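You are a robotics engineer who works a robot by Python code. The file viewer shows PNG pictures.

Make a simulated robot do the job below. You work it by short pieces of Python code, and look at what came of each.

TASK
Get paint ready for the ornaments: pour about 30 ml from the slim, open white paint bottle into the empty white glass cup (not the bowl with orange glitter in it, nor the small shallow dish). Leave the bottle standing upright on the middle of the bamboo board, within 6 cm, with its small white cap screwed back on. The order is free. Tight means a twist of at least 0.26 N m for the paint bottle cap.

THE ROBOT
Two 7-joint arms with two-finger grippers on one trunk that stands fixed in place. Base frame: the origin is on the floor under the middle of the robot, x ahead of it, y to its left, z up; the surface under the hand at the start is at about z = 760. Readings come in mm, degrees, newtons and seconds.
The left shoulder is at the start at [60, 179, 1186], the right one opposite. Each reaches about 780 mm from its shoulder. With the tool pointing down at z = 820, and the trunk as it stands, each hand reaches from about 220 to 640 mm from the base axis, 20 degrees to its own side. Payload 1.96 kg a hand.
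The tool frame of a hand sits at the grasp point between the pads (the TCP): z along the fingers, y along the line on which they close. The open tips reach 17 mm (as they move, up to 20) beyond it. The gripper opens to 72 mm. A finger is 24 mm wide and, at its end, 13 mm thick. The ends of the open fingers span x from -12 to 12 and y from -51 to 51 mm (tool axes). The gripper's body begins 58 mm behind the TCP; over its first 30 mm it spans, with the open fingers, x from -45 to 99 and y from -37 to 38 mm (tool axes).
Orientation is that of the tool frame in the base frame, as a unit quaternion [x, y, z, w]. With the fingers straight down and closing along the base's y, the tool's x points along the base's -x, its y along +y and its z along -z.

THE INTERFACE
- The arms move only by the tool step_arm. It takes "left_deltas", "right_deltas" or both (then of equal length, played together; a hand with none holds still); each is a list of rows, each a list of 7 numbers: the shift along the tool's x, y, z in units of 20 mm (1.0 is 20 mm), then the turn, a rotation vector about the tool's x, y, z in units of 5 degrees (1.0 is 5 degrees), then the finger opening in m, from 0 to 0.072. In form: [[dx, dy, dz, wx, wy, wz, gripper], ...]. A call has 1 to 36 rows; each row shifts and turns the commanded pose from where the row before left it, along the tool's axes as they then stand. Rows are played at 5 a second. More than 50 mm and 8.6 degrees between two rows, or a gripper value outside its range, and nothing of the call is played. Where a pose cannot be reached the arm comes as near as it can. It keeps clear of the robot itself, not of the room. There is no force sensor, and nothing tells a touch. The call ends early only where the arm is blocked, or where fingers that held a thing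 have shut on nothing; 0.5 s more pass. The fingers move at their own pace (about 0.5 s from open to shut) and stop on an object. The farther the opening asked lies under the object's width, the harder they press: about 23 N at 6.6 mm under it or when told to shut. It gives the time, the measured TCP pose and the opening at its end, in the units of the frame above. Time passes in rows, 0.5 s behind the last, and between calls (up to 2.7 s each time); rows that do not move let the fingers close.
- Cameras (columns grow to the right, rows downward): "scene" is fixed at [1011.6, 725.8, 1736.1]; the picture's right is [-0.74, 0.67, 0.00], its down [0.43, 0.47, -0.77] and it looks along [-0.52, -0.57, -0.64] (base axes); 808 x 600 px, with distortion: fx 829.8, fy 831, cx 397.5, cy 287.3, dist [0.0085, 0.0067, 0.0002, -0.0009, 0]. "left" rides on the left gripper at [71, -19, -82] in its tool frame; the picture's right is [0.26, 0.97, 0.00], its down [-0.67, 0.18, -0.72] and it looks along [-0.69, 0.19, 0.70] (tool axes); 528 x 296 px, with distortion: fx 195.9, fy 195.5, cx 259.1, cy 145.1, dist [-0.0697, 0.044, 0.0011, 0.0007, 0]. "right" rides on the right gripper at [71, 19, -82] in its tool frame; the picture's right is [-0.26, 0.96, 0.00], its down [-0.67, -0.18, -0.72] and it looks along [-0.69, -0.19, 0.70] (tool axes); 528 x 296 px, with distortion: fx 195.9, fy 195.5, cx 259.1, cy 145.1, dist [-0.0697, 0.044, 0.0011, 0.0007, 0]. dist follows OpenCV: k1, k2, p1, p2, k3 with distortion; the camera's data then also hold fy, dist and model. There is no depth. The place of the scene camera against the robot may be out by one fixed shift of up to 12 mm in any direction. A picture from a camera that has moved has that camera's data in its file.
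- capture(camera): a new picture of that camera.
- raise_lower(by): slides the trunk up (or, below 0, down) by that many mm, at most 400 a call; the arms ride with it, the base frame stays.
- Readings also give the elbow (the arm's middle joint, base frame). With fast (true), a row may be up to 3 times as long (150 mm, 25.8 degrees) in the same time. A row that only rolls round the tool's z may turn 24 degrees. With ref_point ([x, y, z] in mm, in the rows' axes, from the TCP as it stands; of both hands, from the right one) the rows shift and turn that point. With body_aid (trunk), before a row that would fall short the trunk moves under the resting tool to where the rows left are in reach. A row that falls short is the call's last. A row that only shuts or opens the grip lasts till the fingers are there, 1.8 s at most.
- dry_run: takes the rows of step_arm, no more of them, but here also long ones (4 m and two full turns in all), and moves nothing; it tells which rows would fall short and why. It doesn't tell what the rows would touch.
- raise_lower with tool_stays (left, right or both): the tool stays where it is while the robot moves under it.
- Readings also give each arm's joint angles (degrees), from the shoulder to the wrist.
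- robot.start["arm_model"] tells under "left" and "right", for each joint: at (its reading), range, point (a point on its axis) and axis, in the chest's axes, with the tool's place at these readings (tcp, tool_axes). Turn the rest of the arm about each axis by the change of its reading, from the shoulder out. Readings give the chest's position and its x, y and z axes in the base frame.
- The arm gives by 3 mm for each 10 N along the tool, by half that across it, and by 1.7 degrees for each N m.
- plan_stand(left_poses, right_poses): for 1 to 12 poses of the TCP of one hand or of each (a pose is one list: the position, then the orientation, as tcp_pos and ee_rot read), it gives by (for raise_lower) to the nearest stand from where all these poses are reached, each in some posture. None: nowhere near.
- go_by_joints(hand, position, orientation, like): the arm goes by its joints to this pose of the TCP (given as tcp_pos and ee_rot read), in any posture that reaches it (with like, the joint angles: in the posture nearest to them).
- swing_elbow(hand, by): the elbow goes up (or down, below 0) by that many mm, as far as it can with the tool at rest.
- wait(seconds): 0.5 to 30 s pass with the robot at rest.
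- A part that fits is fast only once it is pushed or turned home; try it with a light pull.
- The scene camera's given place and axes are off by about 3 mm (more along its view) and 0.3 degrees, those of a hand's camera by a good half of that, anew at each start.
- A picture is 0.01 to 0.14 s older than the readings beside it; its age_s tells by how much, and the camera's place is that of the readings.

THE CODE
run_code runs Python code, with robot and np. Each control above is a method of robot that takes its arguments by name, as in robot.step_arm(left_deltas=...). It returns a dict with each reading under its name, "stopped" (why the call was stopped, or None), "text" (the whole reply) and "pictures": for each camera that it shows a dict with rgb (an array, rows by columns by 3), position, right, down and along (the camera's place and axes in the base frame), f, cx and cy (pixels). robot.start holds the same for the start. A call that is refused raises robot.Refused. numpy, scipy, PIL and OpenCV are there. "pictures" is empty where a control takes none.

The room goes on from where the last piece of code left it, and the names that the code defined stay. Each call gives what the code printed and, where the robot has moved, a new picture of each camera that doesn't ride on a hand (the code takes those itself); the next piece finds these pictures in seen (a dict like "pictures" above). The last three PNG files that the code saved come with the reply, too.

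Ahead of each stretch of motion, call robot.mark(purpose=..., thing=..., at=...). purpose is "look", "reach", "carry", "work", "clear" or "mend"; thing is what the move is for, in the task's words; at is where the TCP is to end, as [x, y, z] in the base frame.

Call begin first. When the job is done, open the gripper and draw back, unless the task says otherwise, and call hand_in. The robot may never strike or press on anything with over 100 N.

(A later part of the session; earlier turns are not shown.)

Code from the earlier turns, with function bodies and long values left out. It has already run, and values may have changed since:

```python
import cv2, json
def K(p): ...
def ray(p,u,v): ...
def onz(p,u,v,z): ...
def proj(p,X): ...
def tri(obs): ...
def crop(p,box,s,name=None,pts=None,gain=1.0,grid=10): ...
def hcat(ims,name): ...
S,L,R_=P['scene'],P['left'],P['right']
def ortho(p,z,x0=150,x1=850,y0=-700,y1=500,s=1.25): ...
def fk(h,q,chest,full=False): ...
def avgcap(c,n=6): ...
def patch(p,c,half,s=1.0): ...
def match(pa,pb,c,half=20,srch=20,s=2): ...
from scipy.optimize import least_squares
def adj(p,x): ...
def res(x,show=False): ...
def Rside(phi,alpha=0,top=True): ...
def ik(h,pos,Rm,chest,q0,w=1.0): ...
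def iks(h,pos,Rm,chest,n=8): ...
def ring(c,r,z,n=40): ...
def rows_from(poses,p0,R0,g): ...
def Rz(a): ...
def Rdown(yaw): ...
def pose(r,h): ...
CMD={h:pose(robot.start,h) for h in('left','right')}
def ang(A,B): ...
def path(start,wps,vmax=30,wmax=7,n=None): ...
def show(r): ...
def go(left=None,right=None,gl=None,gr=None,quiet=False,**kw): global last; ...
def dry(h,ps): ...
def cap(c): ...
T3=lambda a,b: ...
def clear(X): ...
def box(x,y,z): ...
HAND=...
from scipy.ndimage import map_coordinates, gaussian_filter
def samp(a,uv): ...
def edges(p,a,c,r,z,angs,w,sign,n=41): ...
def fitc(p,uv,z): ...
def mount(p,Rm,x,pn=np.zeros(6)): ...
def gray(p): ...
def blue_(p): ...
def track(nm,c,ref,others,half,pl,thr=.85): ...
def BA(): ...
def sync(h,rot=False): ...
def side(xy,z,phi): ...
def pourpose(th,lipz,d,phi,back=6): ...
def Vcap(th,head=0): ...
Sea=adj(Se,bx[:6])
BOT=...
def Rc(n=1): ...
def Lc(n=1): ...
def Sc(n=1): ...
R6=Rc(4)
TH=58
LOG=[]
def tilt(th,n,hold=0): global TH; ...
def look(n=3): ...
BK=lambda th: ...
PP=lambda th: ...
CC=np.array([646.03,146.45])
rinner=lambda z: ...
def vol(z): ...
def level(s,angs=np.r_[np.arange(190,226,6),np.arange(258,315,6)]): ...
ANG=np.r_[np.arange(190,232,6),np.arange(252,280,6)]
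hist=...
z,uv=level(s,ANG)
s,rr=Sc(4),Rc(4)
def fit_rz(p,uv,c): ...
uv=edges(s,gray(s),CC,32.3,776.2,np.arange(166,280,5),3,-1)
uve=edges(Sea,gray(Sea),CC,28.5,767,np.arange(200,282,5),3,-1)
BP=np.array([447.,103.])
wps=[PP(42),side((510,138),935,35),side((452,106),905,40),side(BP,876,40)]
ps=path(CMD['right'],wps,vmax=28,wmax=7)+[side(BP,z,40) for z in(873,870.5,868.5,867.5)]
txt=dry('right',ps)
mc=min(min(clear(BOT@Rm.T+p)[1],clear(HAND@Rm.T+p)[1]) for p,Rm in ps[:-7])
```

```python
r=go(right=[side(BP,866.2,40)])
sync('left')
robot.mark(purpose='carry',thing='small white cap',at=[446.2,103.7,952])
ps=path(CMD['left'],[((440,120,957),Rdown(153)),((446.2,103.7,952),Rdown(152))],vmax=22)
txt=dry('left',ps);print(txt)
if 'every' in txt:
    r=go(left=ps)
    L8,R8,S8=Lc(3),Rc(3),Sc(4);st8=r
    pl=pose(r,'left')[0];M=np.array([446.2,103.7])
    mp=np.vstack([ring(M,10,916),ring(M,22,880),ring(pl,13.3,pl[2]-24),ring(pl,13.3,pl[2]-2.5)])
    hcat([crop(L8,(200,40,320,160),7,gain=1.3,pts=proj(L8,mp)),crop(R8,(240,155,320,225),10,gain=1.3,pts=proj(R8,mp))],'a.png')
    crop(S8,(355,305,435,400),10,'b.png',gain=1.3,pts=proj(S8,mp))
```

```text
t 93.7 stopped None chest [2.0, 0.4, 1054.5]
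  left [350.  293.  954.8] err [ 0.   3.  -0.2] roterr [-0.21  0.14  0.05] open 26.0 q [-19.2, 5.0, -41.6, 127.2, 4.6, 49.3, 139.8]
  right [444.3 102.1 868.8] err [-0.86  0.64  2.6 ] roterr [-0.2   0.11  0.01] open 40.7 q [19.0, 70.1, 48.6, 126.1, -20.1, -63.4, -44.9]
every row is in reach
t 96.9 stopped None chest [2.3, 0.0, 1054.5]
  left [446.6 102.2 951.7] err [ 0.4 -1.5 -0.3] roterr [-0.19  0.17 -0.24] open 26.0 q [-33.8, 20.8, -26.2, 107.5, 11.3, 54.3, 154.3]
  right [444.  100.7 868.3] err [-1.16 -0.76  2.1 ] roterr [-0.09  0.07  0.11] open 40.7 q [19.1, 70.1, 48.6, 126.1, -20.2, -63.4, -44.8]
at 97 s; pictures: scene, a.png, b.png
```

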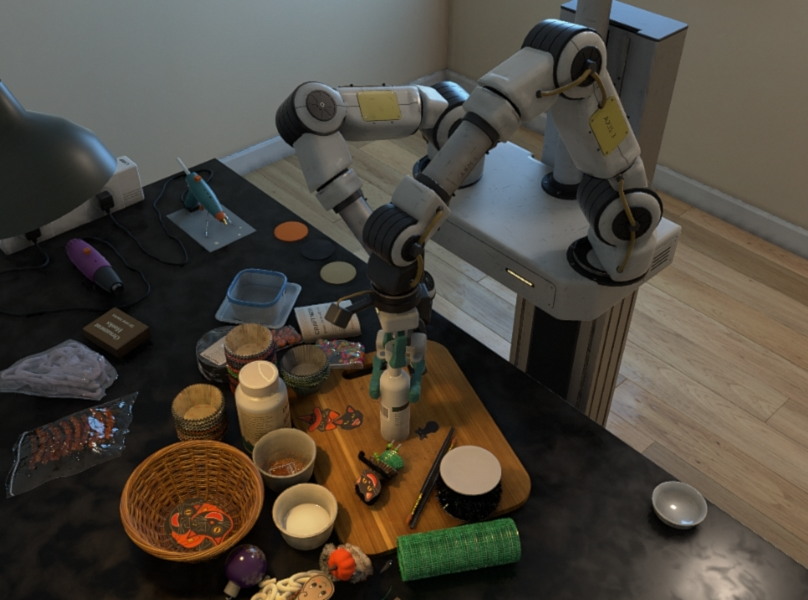

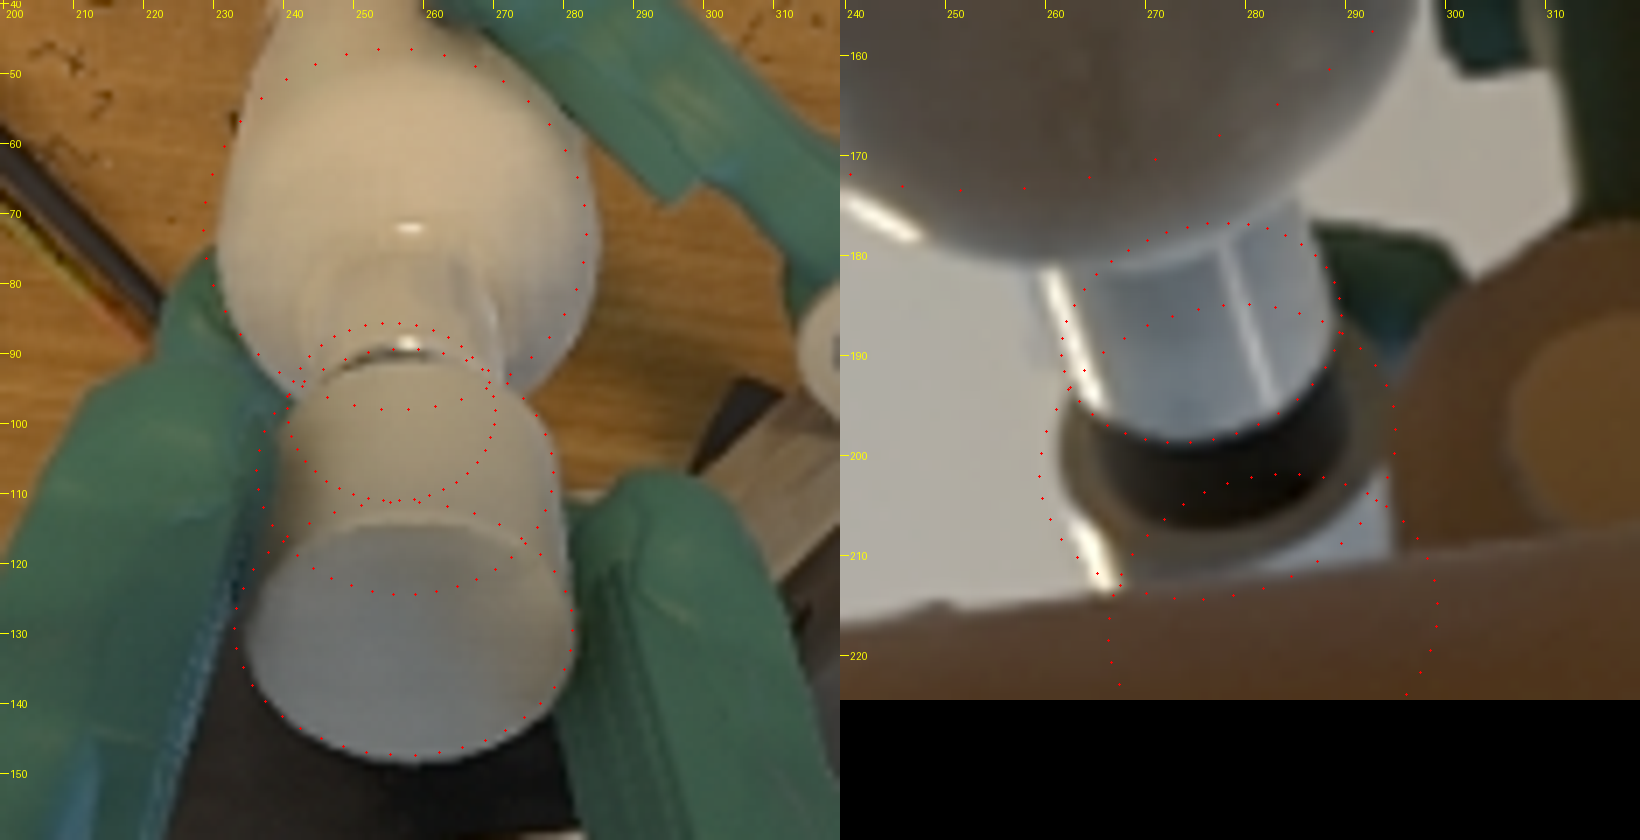

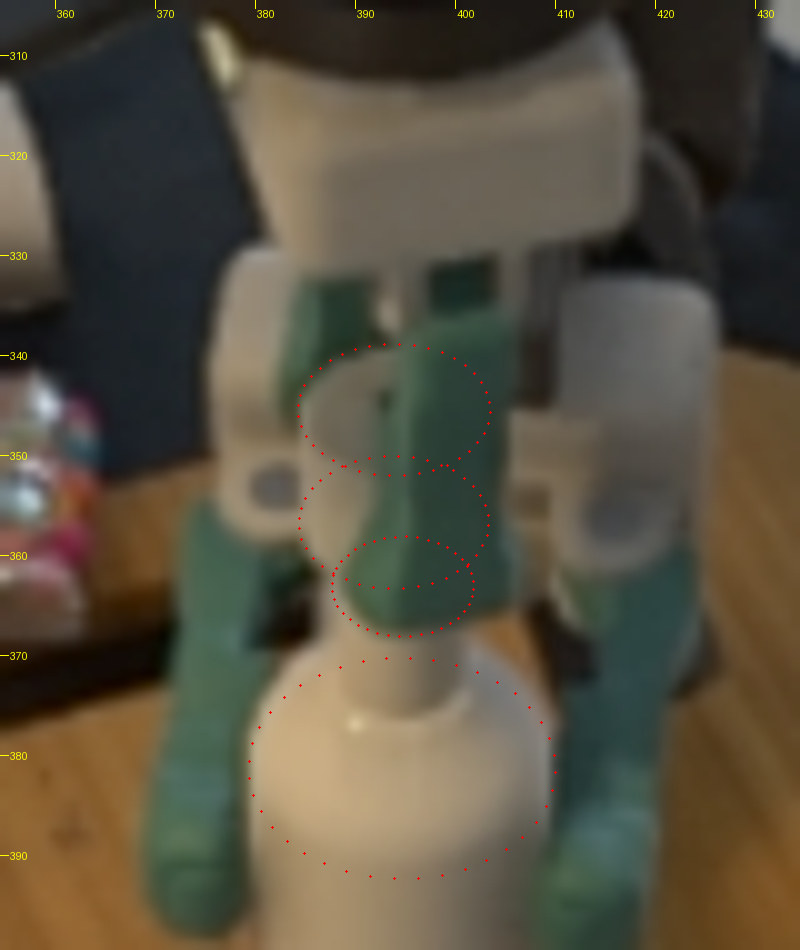

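```python
XY=CMD['left'][0][:2].copy();YAW=158
def caplook():
    l,r_,s=Lc(2),Rc(2),Sc(2)
    hcat([crop(l,(200,40,320,170),5,gain=1.3),crop(r_,(235,145,325,225),7,gain=1.3),crop(s,(355,305,435,420),6,gain=1.3)],'a.png');return l,r_,s
robot.mark(purpose='carry',thing='small white cap',at=[446.2,102.5,925])
ps=[(np.r_[XY,z],Rdown(y)) for z,y in zip([949,945,942,939,936.5,934,932,930],[153,155,157]+[158]*5)]
r=go(left=ps);c1=caplook()
```

```text
t 99.6 stopped None chest [2.5, 0.1, 1054.4]
  left [445.3 101.8 928.5] err [-0.9 -1.9 -1.5] roterr [ 0.    0.   -0.01] open 26.0 q [-34.2, 23.5, -26.5, 108.9, 13.3, 50.6, 159.1]
  right [445.1 101.  868. ] err [-0.06 -0.46  1.8 ] roterr [0.01 0.02 0.01] open 40.7 q [19.2, 70.1, 48.5, 126.2, -20.3, -63.6, -44.8]
at 100 s; pictures: scene, a.png
```

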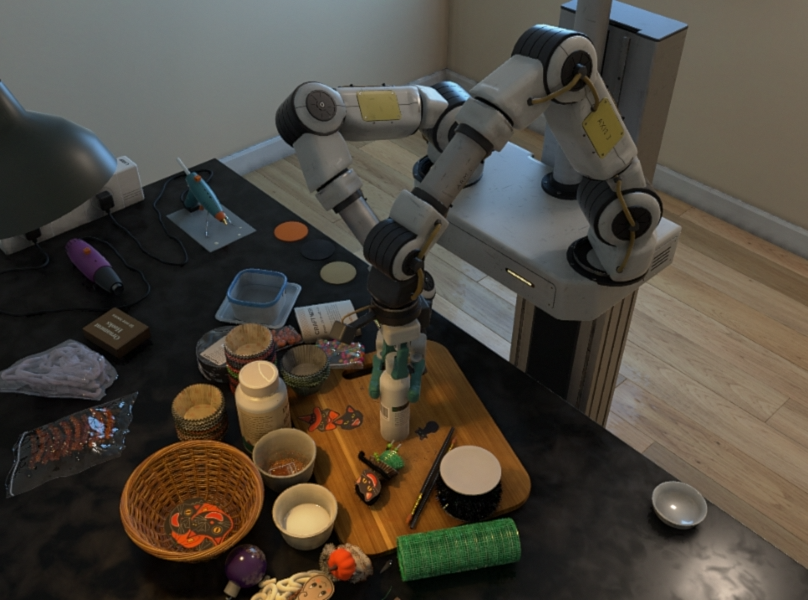

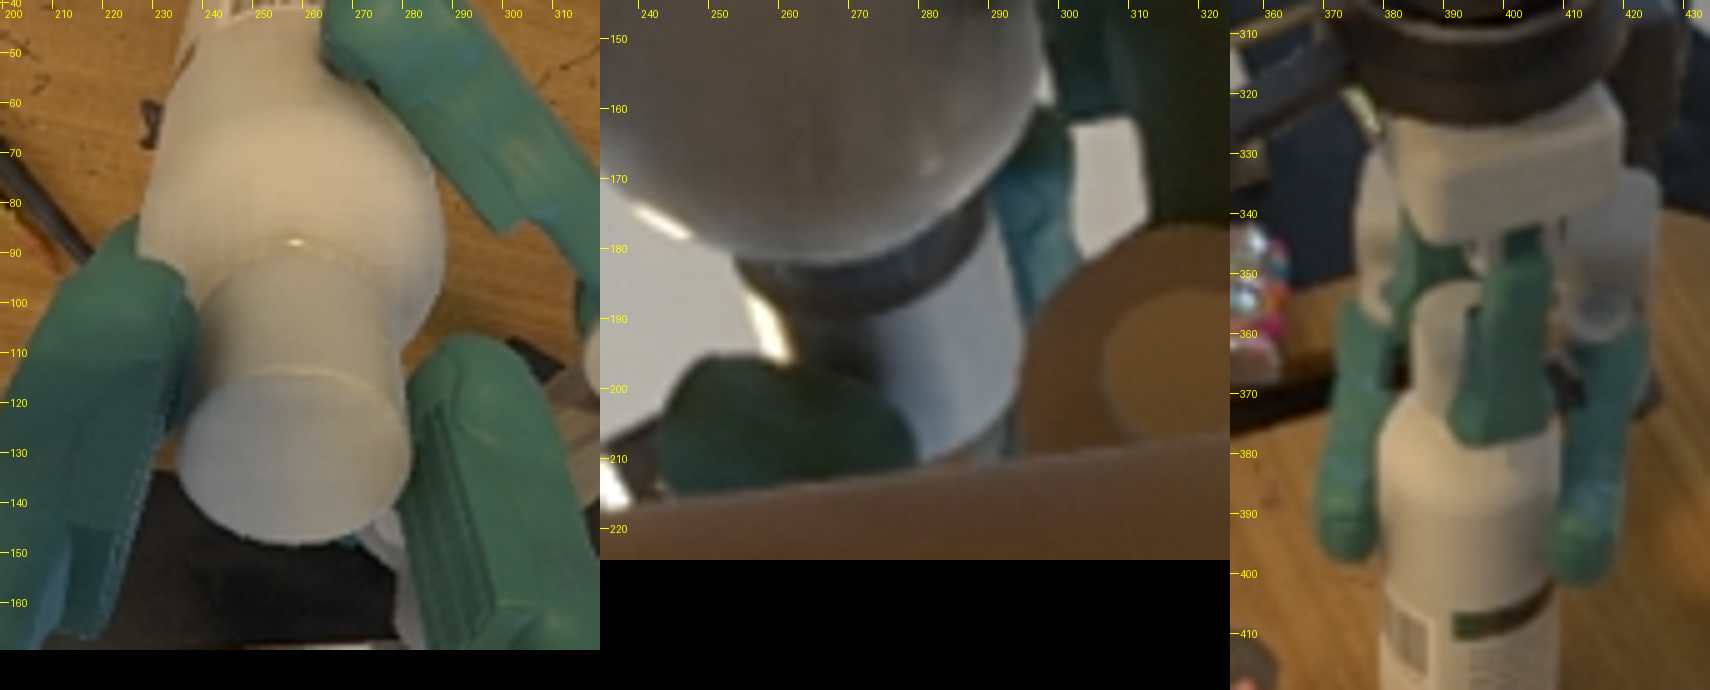

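```python
Rref=R8;MB=np.array([446.6,103.2])
def capz(p):
    a=gaussian_filter(gray(p),.5);zz=np.arange(894,915,.05);prof=0
    for t in np.radians(np.arange(150,205,3)):
        uv=proj(Rref,np.stack([np.full(len(zz),MB[0]+12.8*np.cos(t)),np.full(len(zz),MB[1]+12.8*np.sin(t)),zz],1));prof=prof+np.gradient(samp(a,uv))
    return round(float(zz[prof.argmax()]),2)
print(capz(c1[1]))
r=go(left=[(np.r_[XY,z],Rdown(YAW)) for z in(928.5,927,925.5)]);c2=caplook();print(capz(c2[1]))
```

```text
904.3
t 100.4 stopped None chest [1.9, 0.0, 1054.6]
  left [445.3 101.1 927.2] err [-0.9 -2.6  1.7] roterr [ 0.    0.   -0.01] open 26.0 q [-34.0, 23.8, -26.5, 108.7, 13.5, 50.5, 158.9]
  right [445.3 100.9 867.9] err [ 0.14 -0.56  1.7 ] roterr [ 0.02  0.19 -0.08] open 40.7 q [19.2, 70.1, 48.5, 126.1, -20.2, -63.4, -44.7]
903.0
at 100 s; pictures: scene, a.png
```

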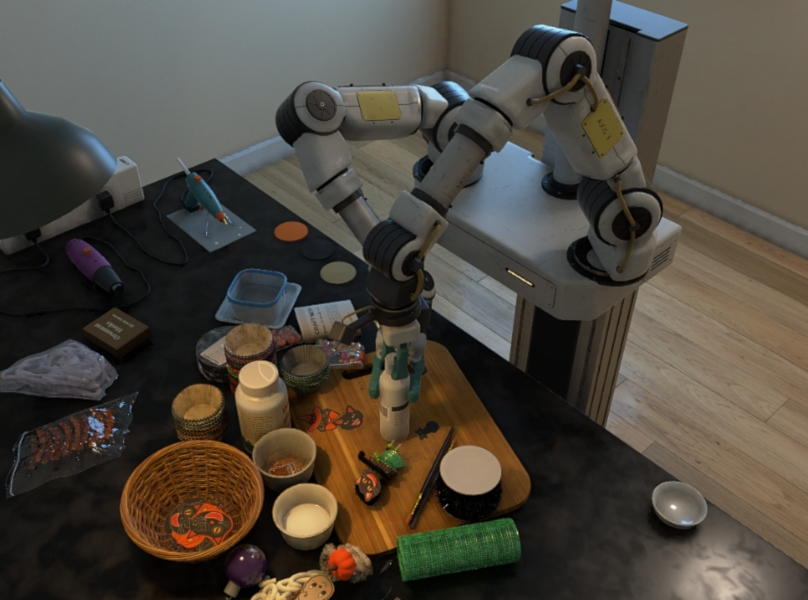

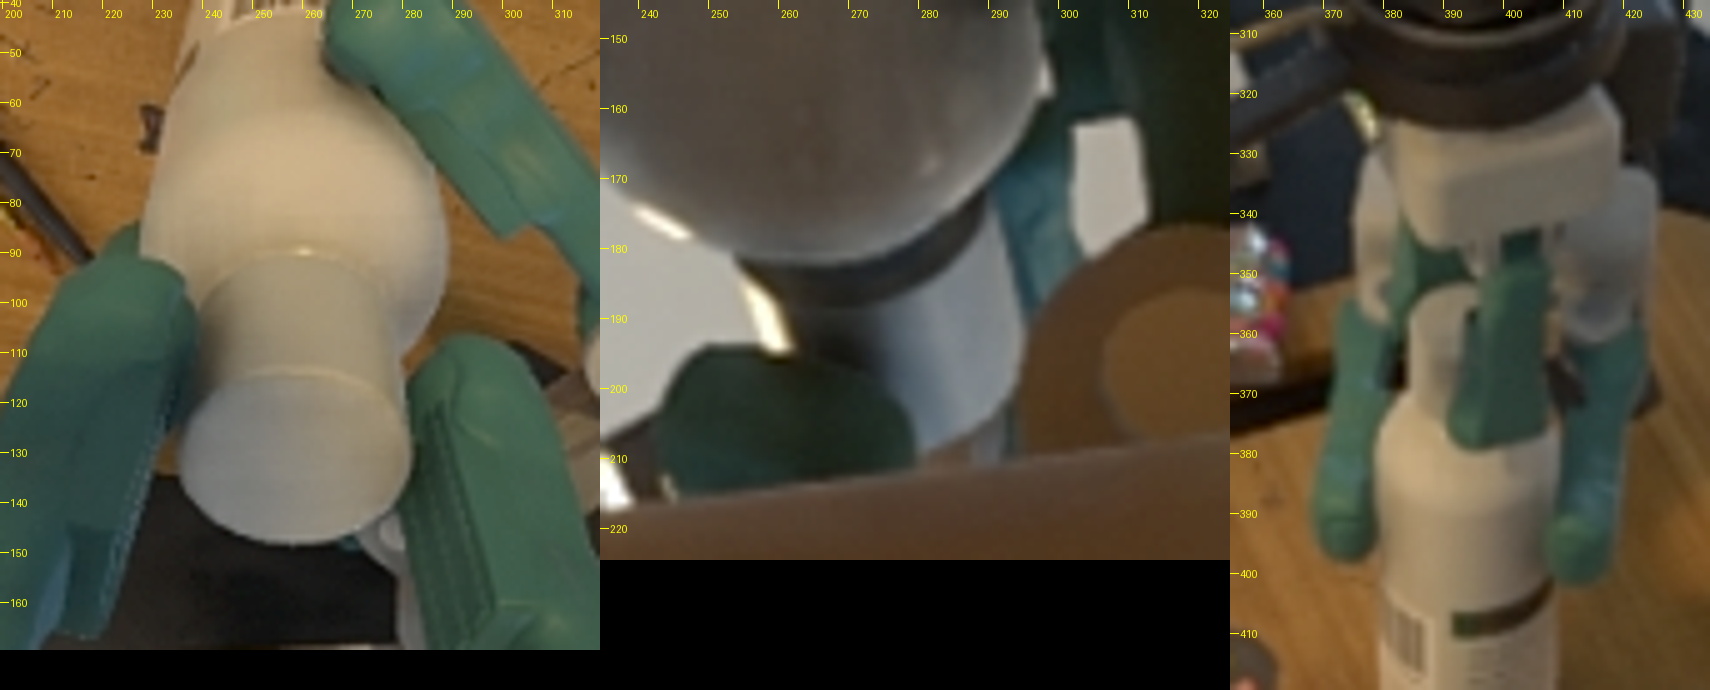

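```python
ZC=925.5
def screw(deg,dz,step=8.4):
    global YAW,ZC
    n=int(np.ceil(abs(deg)/step));ps=[(np.r_[XY,ZC+dz*u],Rdown(YAW-deg*u)) for u in np.linspace(0,1,n+1)[1:]]
    txt=dry('left',ps)
    if 'every' not in txt: print(txt);return
    r=go(left=ps);YAW-=deg;ZC+=dz;return r
robot.mark(purpose='work',thing='screw the small white cap on',at=[446.2,102.5,923])
r=screw(180,-1.2);c3=caplook();print(capz(c3[1]))
```

```text
t 105.2 stopped None chest [2.0, -0.4, 1055.6]
  left [445.8 101.6 924.2] err [-0.4 -2.1 -0.1] roterr [ 0.16 -0.38 -0.01] open 26.0 q [-5.9, 21.8, 6.3, 109.2, -3.5, 48.7, -8.0]
  right [444.6 100.7 868. ] err [-0.56 -0.76  1.8 ] roterr [ 0.01 -0.25 -0.08] open 40.7 q [19.1, 70.2, 48.4, 126.2, -20.3, -63.8, -44.9]
901.1
at 105 s; pictures: scene, a.png
```

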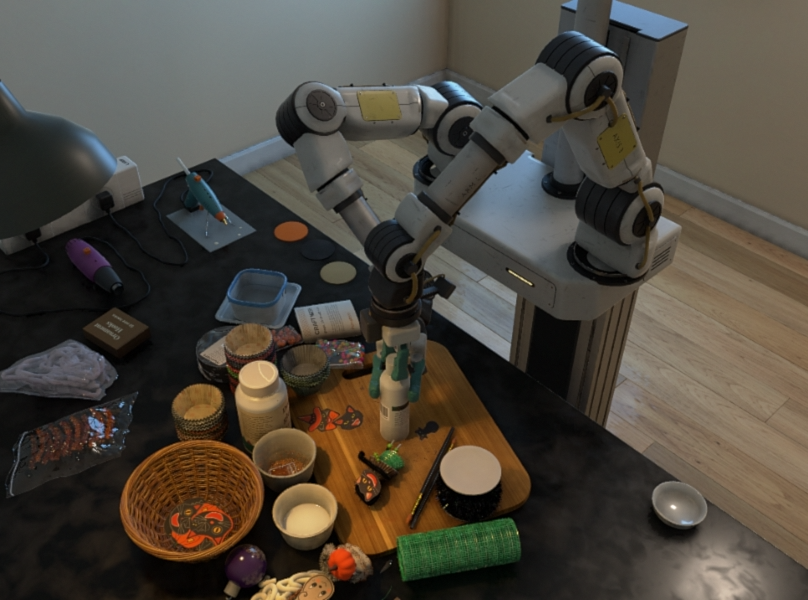

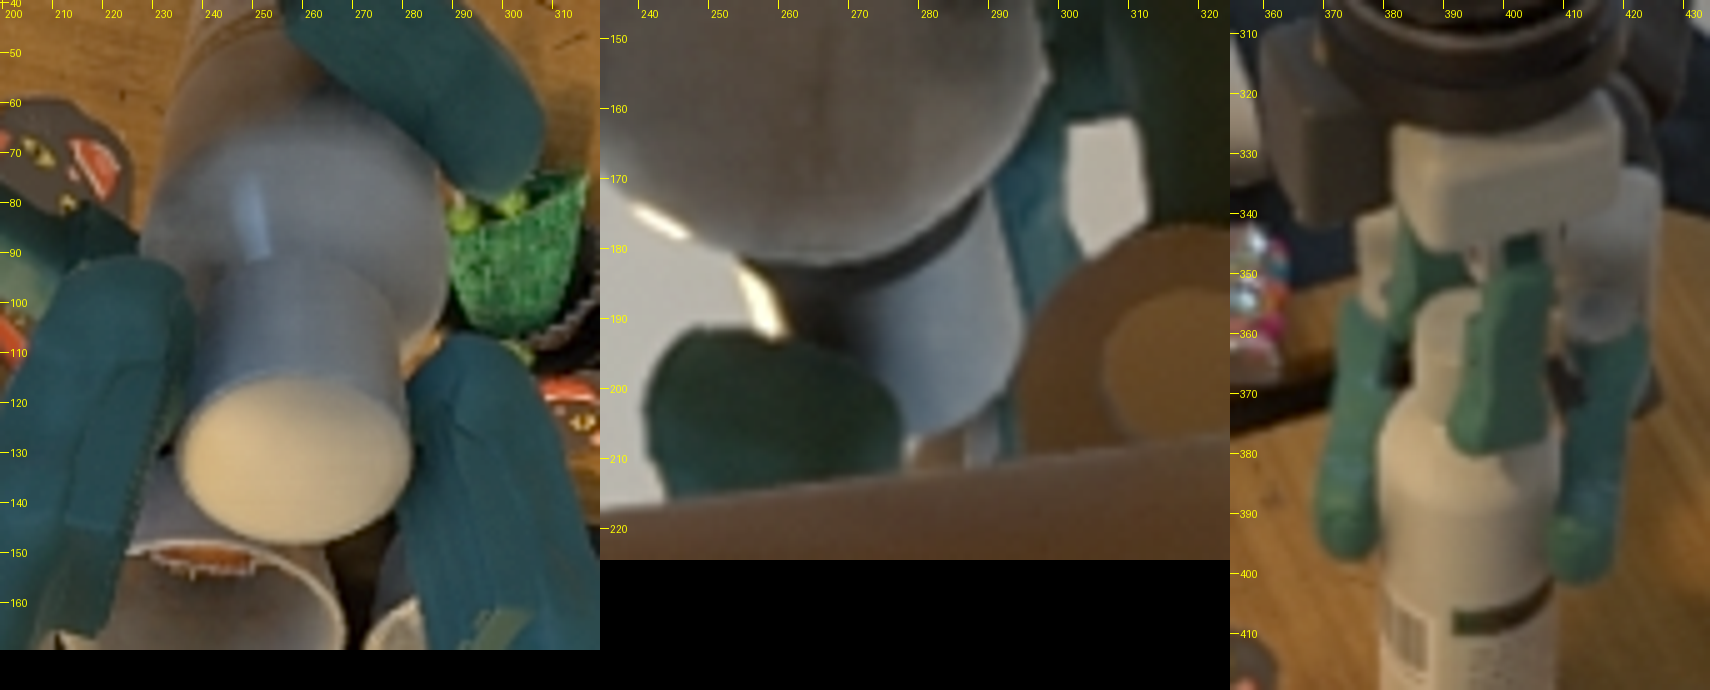

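```python
def botrot(p,ref=None):
    ref=ref or R8
    def un(q):
        A,Z=np.meshgrid(np.radians(np.arange(160,250,.25)),np.arange(808,842,.5))
        uv=proj(Rref,np.stack([MB[0]+22*np.cos(A).ravel(),MB[1]+22*np.sin(A).ravel(),Z.ravel()],1)).reshape(*A.shape,2)
        a=np.log(samp(gray(q),uv).clip(5));return (a-gaussian_filter(a,(6,0))).astype(np.float32)
    m=cv2.matchTemplate(un(p),un(ref)[4:-4,80:-80],cv2.TM_CCOEFF_NORMED);i,j=np.unravel_index(m.argmax(),m.shape);return (j-80)*.25,(i-4)*.5,round(float(m.max()),2)
print(botrot(c3[1]))
r=screw(160,-1.8);c4=caplook();print(capz(c4[1]),botrot(c4[1]))
```

```text
(np.float64(-0.25), np.float64(0.0), 0.95)
t 109.6 stopped None chest [2.1, -0.1, 1055.6]
  left [446.4 100.7 923.3] err [ 0.2 -3.   0.8] roterr [-0.12 -0.23  0.17] open 26.0 q [20.4, 26.3, 36.9, 109.3, -20.2, 50.5, -155.2]
  right [444.9 100.8 867.9] err [-0.26 -0.66  1.7 ] roterr [-0.11  0.05 -0.24] open 40.7 q [19.0, 70.1, 48.5, 126.2, -19.9, -63.8, -45.0]
899.5 (np.float64(-0.25), np.float64(0.0), 0.95)
at 110 s; pictures: scene, a.png
```

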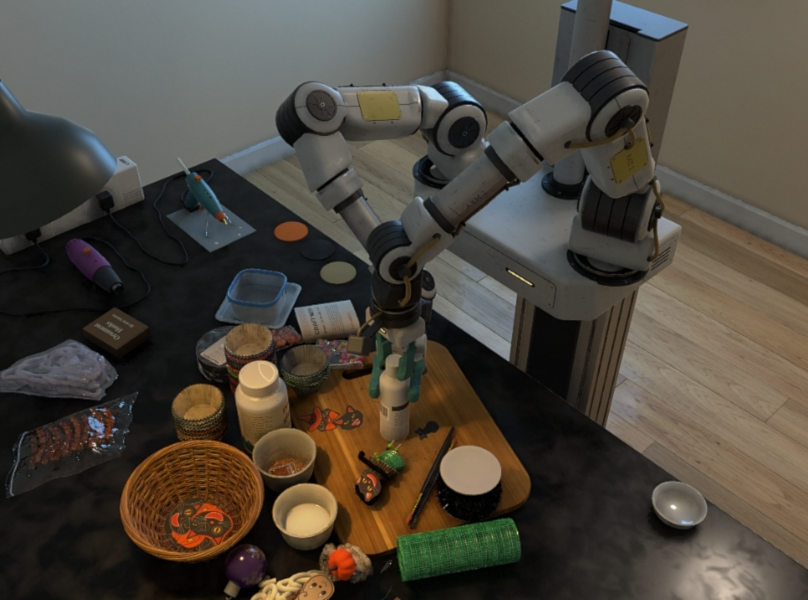

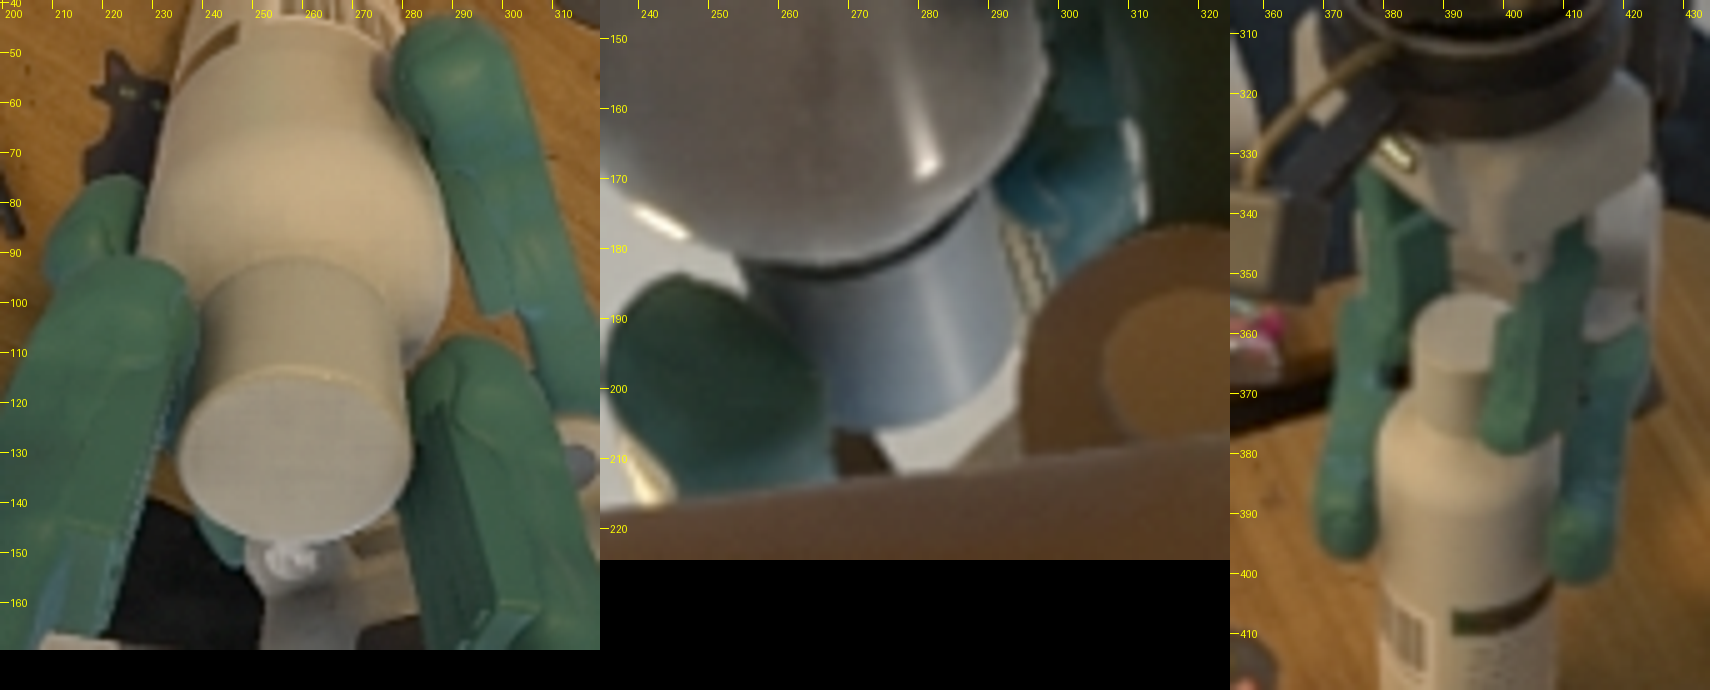

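```python
p=np.r_[XY,ZC];steps=np.array([10,18]+[23.7]*9+[18,10.7])
ys=YAW+np.cumsum(steps)
ps=[(p,Rdown(YAW))]+[(p,Rdown(y)) for y in ys]+[(p,Rdown(ys[-1]))]*4
gl=[.036]*(len(ys)+3)+[.016]*2
txt=robot.dry_run(left_deltas=rows_from(ps,*CMD['left'],gl))['text'];print(txt)
_rf=rows_from
def rows_from(*a): return [[0.0 if abs(v)<1e-9 else v for v in r] for r in _rf(*a)]
if 'every' in txt:
    robot.mark(purpose='work',thing='screw the small white cap on',at=[446.2,102.5,921])
    r=go(left=ps,gl=gl);YAW=float(ys[-1]);c5=caplook();print(capz(c5[1]),botrot(c5[1]))
    if not r['stopped'] and 23<r['left_opening']<28:
        r=screw(100,-1.0);c6=caplook();print(capz(c6[1]),botrot(c6[1]))
```

```text
every row is in reach
t 114.2 stopped None chest [2.0, 0.1, 1055.5]
  left [447.1 101.2 921.9] err [ 0.9 -2.5 -0.6] roterr [0.08 0.08 0.06] open 25.4 q [-23.4, 22.9, -13.7, 109.1, 6.9, 48.7, 94.1]
  right [444.9 101.3 868. ] err [-0.26 -0.16  1.8 ] roterr [-0.19 -0.13  0.13] open 40.7 q [19.0, 70.1, 48.5, 126.2, -20.2, -63.8, -45.0]
895.55 (np.float64(-0.25), np.float64(0.0), 0.98)
t 117.0 stopped None chest [1.7, 0.5, 1055.4]
  left [445.8 102.7 919.1] err [-0.4 -1.  -2.4] roterr [-0.34  0.04  0.52] open 26.0 q [-7.1, 22.5, 4.6, 109.2, -1.9, 48.3, 1.0]
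  right [445.6 100.7 867.9] err [ 0.44 -0.76  1.7 ] roterr [ 0.    0.08 -0.77] open 40.7 q [19.0, 70.3, 48.6, 126.2, -19.5, -64.4, -45.1]
899.15 (np.float64(-0.75), np.float64(0.0), 0.98)
at 117 s; pictures: scene, a.png
```

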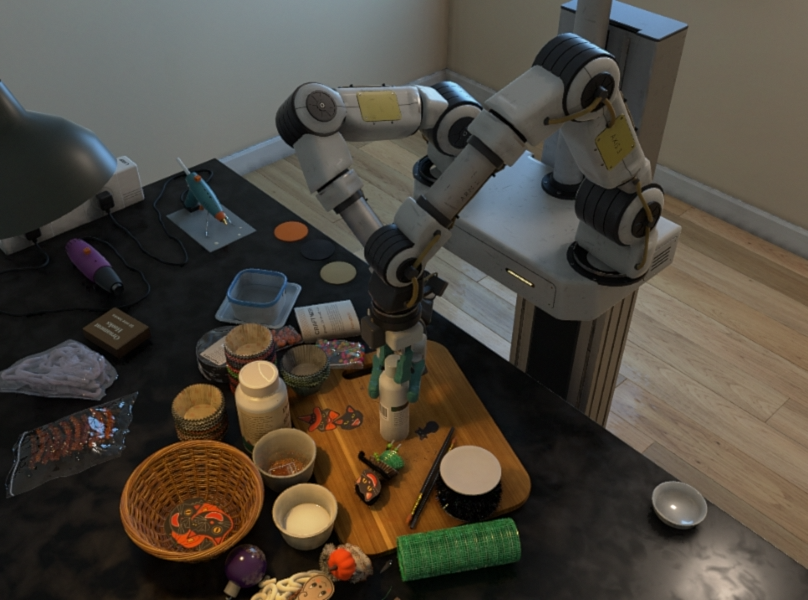

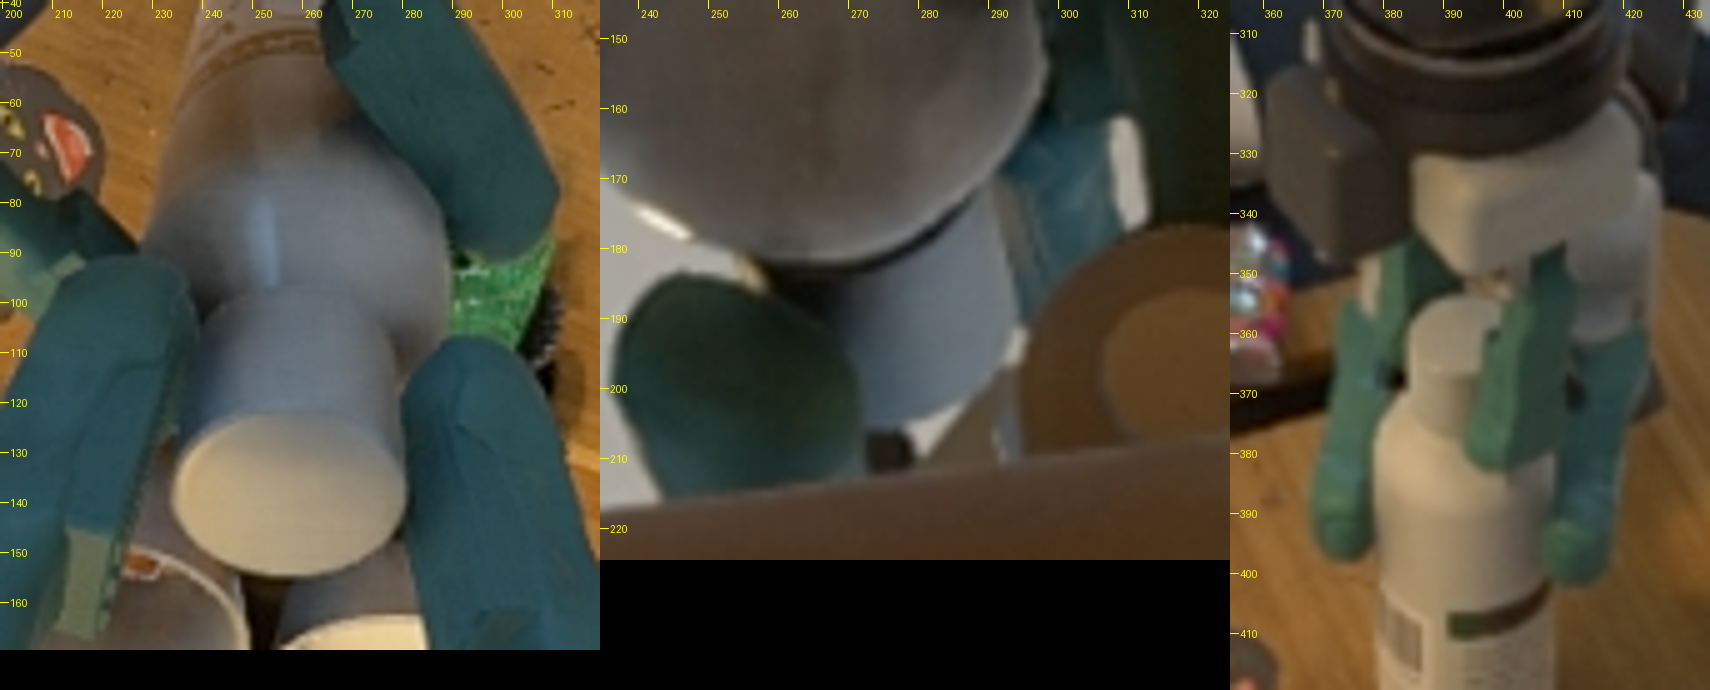

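```python
def bgrot(a,b):
    A,B=[cv2.cvtColor(q['rgb'],cv2.COLOR_RGB2GRAY).astype(np.float32) for q in(a,b)];out=[]
    m=np.zeros(A.shape,np.uint8);m[12:150,12:140]=1;m[12:110,375:515]=1
    for u,v in cv2.goodFeaturesToTrack(A,14,.02,14,mask=m)[:,0].astype(int):
        W=np.array([[1,0,u-9],[0,1,v-9]],np.float32)
        try: cc,W=cv2.findTransformECC(A[v-9:v+10,u-9:u+10].copy(),B,W,cv2.MOTION_TRANSLATION,(3,100,1e-6),None,3)
        except Exception: continue
        d0=ray(a,u,v)[1];d1=ray(a,W[0,2]+9,W[1,2]+9)[1]
        if cc>.95: out.append(np.degrees(np.arctan2(d0[1],d0[0])-np.arctan2(d1[1],d1[0])))
    return np.round(out,2)
print('c4',bgrot(c3[1],c4[1]));print('c5',bgrot(c3[1],c5[1]));print('c6',bgrot(c3[1],c6[1]))
r=screw(24,0.5,6);c7=caplook();print(capz(c7[1]),botrot(c7[1]));print('c7',bgrot(c3[1],c7[1]))
crop(c7[1],(0,0,528,296),2,'b.png',grid=50)
```

```text
c4 [-0.13 -0.13 -0.12 -0.12 -0.12 -0.12 -0.14 -0.12 -0.1  -0.12 -0.13 -0.13 -0.14 -0.49]
c5 [ 0.13  0.15  0.16  0.19  0.19  0.18  0.18  0.2   0.19  0.19  0.2   0.18 -0.02 -0.13]
c6 [-0.42 -0.5  -0.46 -0.43 -0.43 -0.44 -0.47 -0.42 -0.39 -0.44 -0.44 -0.87 -1.28]
t 118.2 stopped None chest [1.9, 0.5, 1055.4]
  left [446.2 102.7 919.1] err [ 0.  -1.  -2.9] roterr [-0.29  0.22  0.47] open 26.0 q [-3.4, 22.8, 8.9, 109.0, -4.3, 48.6, -21.1]
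  right [445.6 100.8 867.4] err [ 0.44 -0.66  1.2 ] roterr [ 0.06 -0.07 -0.76] open 40.7 q [19.0, 70.4, 48.6, 126.2, -19.7, -64.5, -45.1]
899.25 (np.float64(-0.75), np.float64(0.0), 0.98)
c7 [-0.43 -0.54 -0.51 -0.49 -0.49 -0.5  -0.52 -0.49 -0.44 -0.5  -0.49 -0.26 -1.56]
at 118 s; pictures: scene, a.png, b.png
```

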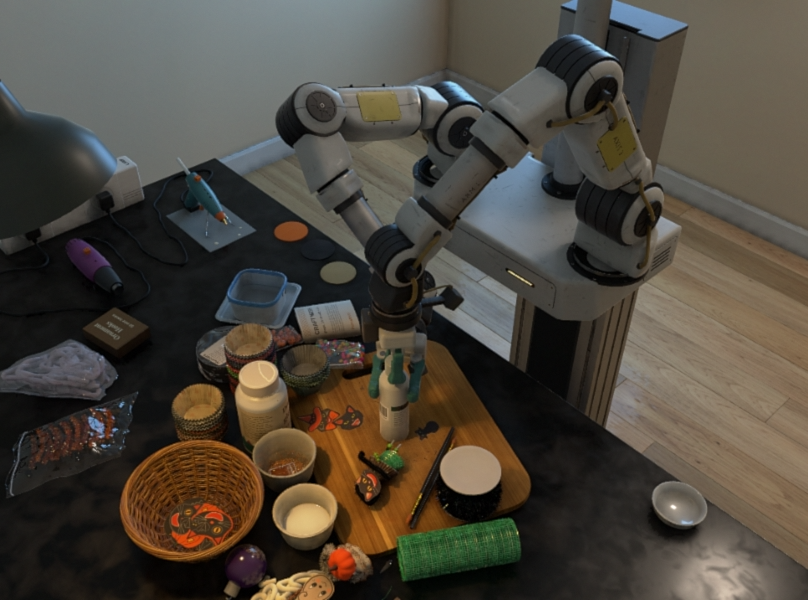

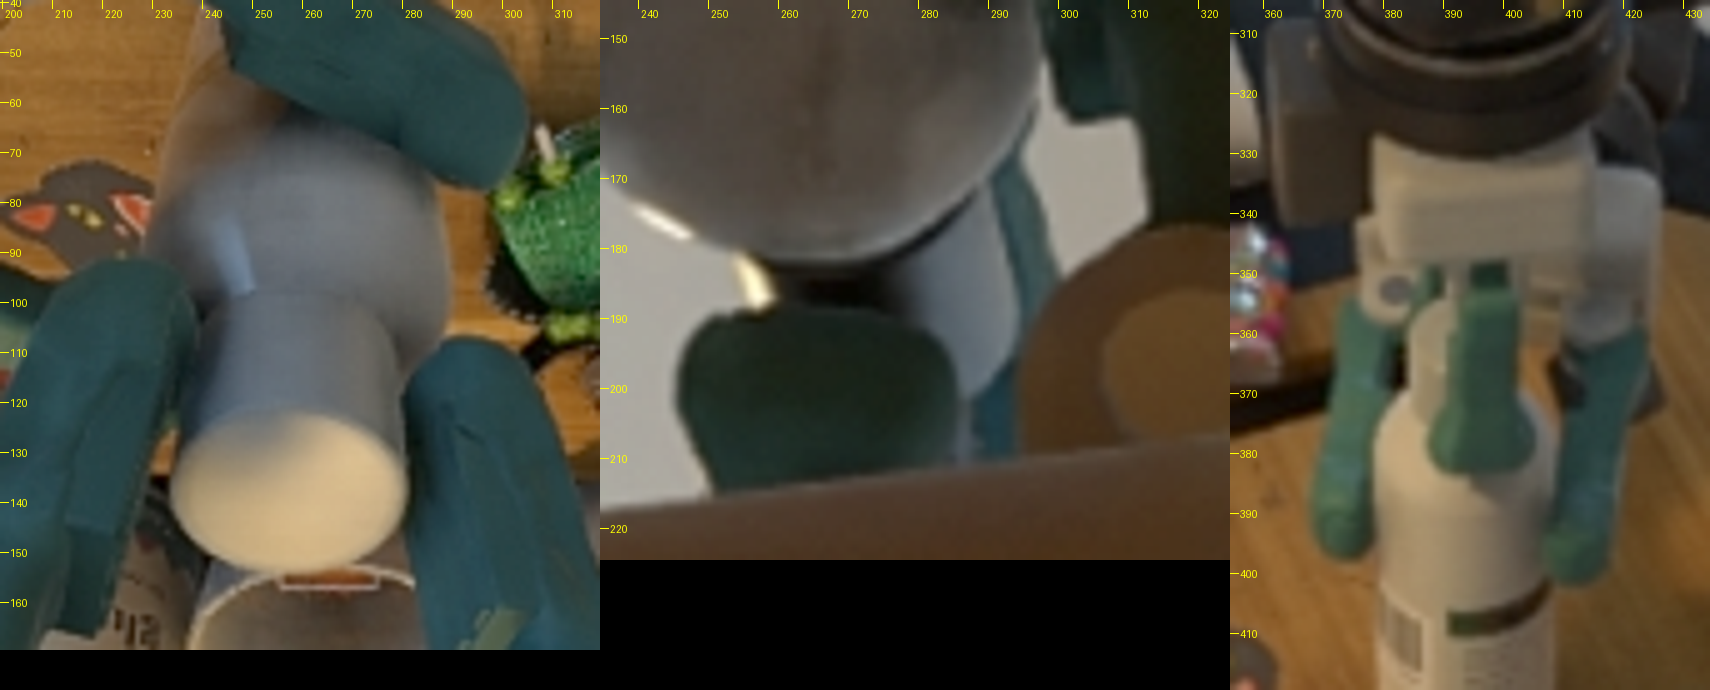

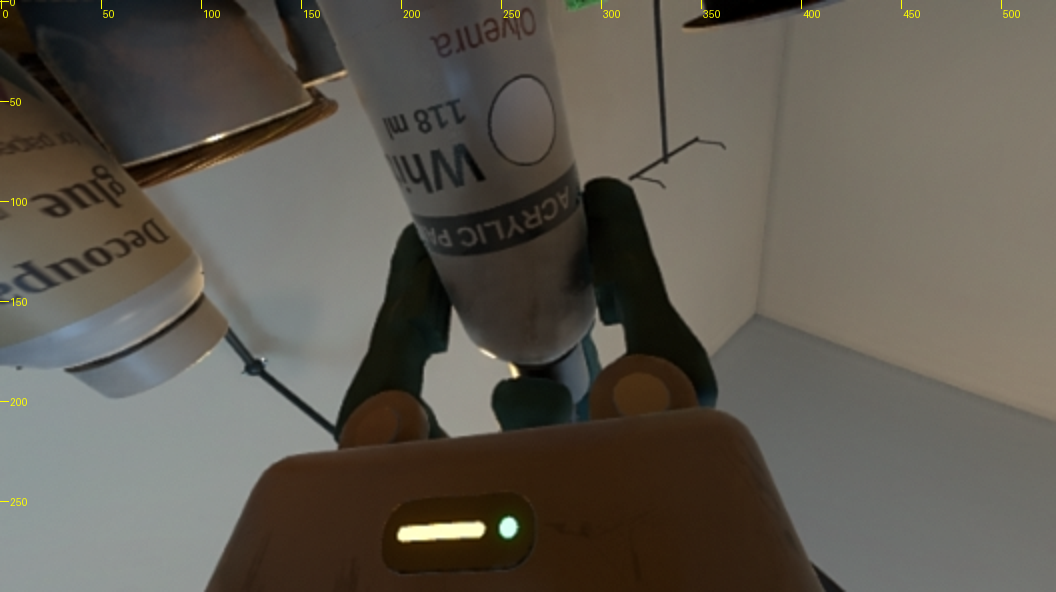

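```python
robot.mark(purpose='work',thing='light pull on the small white cap',at=[446.2,102.7,923])
r=go(left=[(np.r_[XY,ZC+z],Rdown(YAW)) for z in(2,4)]);ZC+=4;c8=caplook();print(capz(c8[1]),botrot(c8[1]))
```

```text
t 118.8 stopped None chest [2.3, 0.4, 1055.4]
  left [446.7 102.2 921. ] err [ 0.5 -1.5 -5. ] roterr [-0.11  0.4   0.36] open 26.0 q [-3.4, 22.7, 8.9, 109.1, -4.4, 48.8, -21.2]
  right [444.2  99.4 869.2] err [-0.96 -2.06  3.  ] roterr [ 0.18 -0.11 -0.51] open 40.7 q [19.1, 70.2, 48.6, 126.4, -19.8, -64.4, -45.0]
899.3 (np.float64(-0.75), np.float64(0.0), 0.98)
at 119 s; pictures: scene, a.png
```

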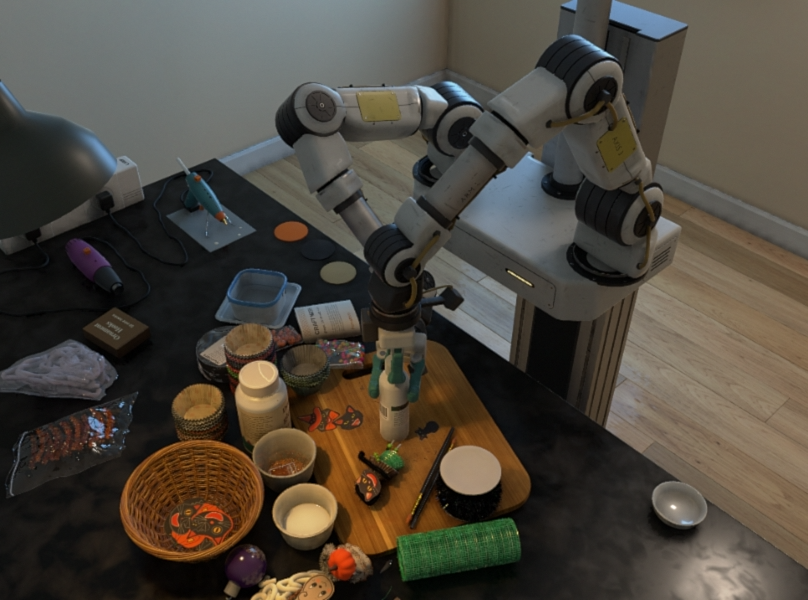

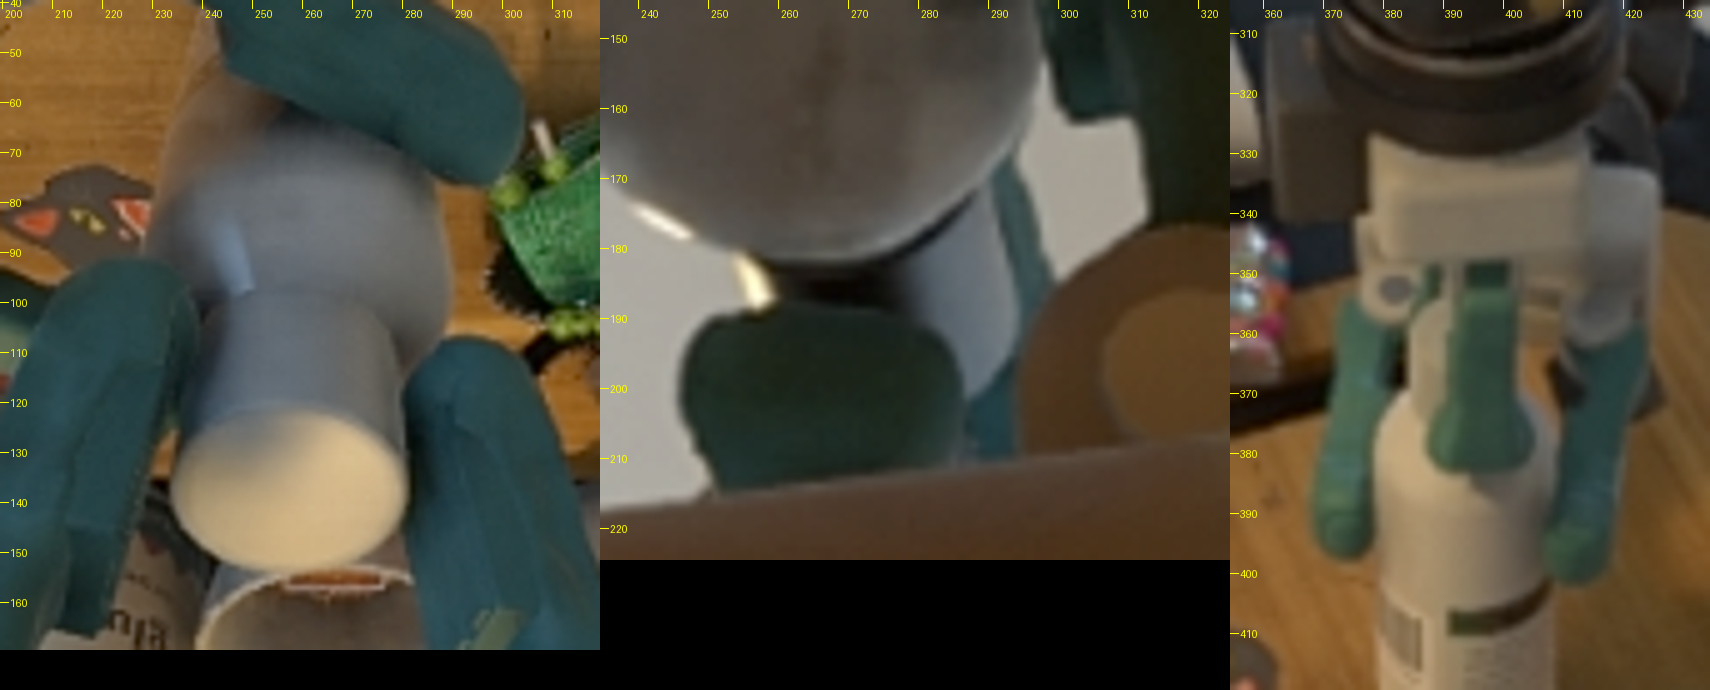

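```python
robot.mark(purpose='clear',thing='small white cap',at=[370,270,965])
p0=CMD['left'];ps=[p0]*2+path(p0,[((446,104.5,953),Rdown(YAW)),((430,140,958),Rdown(YAW+6)),((370,270,965),Rdown(0))],vmax=20)
gl=[.04]*7+list(np.linspace(.044,.072,len(ps)-7))
txt=robot.dry_run(left_deltas=rows_from(ps,*CMD['left'],gl))['text'];print(txt)
if 'every' in txt:
    r=go(left=ps,gl=gl)
    p0=CMD['right'];u=Rz(40)@[1,0,0]
    ps=[p0]*3+path(p0,[(p0[0]-55*u+[0,0,10],Rside(40,16,False)),((392,25,920),Rside(34,42,False)),((395,-60,960),Rside(25,65,False))],vmax=20)
    X=[(HAND*[1,1.28,1])@Rm.T+p for p,Rm in ps]
    print([round(np.linalg.norm(x[x[:,2]<925][:,:2]-MB,axis=1).min()) if (x[:,2]<925).any() else None for x in X],min(clear(x)[1] for x in X))
    gr=[.055]+[.072]*(len(ps)-1)
    txt=robot.dry_run(right_deltas=rows_from(ps,*CMD['right'],gr))['text'];print(txt)
    if 'every' in txt and not r['stopped']:
        robot.mark(purpose='clear',thing='slim white paint bottle',at=[395,-60,960])
        r=go(right=ps,gr=gr)
Sf=Sc(6);z=np.median(level(Sf,ANG)[0]);print(z,vol(z))
crop(Sf,(240,320,540,580),4,'a.png',grid=20,gain=1.2,pts=proj(Sf,np.vstack([ring((446,102.5),22,772),ring((446,102.5),12.8,920)])))
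hcat([crop(S,(100,180,560,600),2,grid=0),crop(Sf,(100,180,560,600),2,grid=0)],'b.png')
hcat([crop(Rc(),(0,0,528,296),2,grid=0,gain=1.2),crop(Lc(),(0,0,400,296),2,grid=0,gain=1.2)],'c.png')
```

```text
every row is in reach
t 123.0 stopped None chest [1.0, -0.8, 1054.2]
  left [370.3 268.3 961.5] err [ 0.3 -1.7 -3.5] roterr [-0.46  0.    0.  ] open 71.6 q [12.1, 4.6, -4.3, 124.4, 0.9, 51.0, -16.8]
  right [444.1 101.  868. ] err [-1.06 -0.46  1.8 ] roterr [-0.14 -0.04  0.02] open 40.7 q [19.1, 70.1, 48.5, 126.1, -20.2, -63.6, -44.9]
[18, 18, 18, 19, 16, 17, 29, 40, 46, 53, 60, 68, 72, 85, 107, None, None, None, None] 9
every row is in reach
t 127.9 stopped None chest [0.8, -0.8, 1054.6]
  left [370.2 268.7 961.4] err [ 0.2 -1.3 -3.6] roterr [-0.34  0.11  0.  ] open 71.6 q [12.1, 4.7, -4.3, 124.4, 0.8, 51.0, -16.9]
  right [394.1 -58.9 961.6] err [-0.9  1.1  1.6] roterr [-0.07 -0.21  0.05] open 72.2 q [37.1, -3.3, 54.6, 136.1, 14.9, 21.5, -19.8]
776.4000000000028 31.567086287751707
at 128 s; pictures: scene, a.png, b.png, c.png
```

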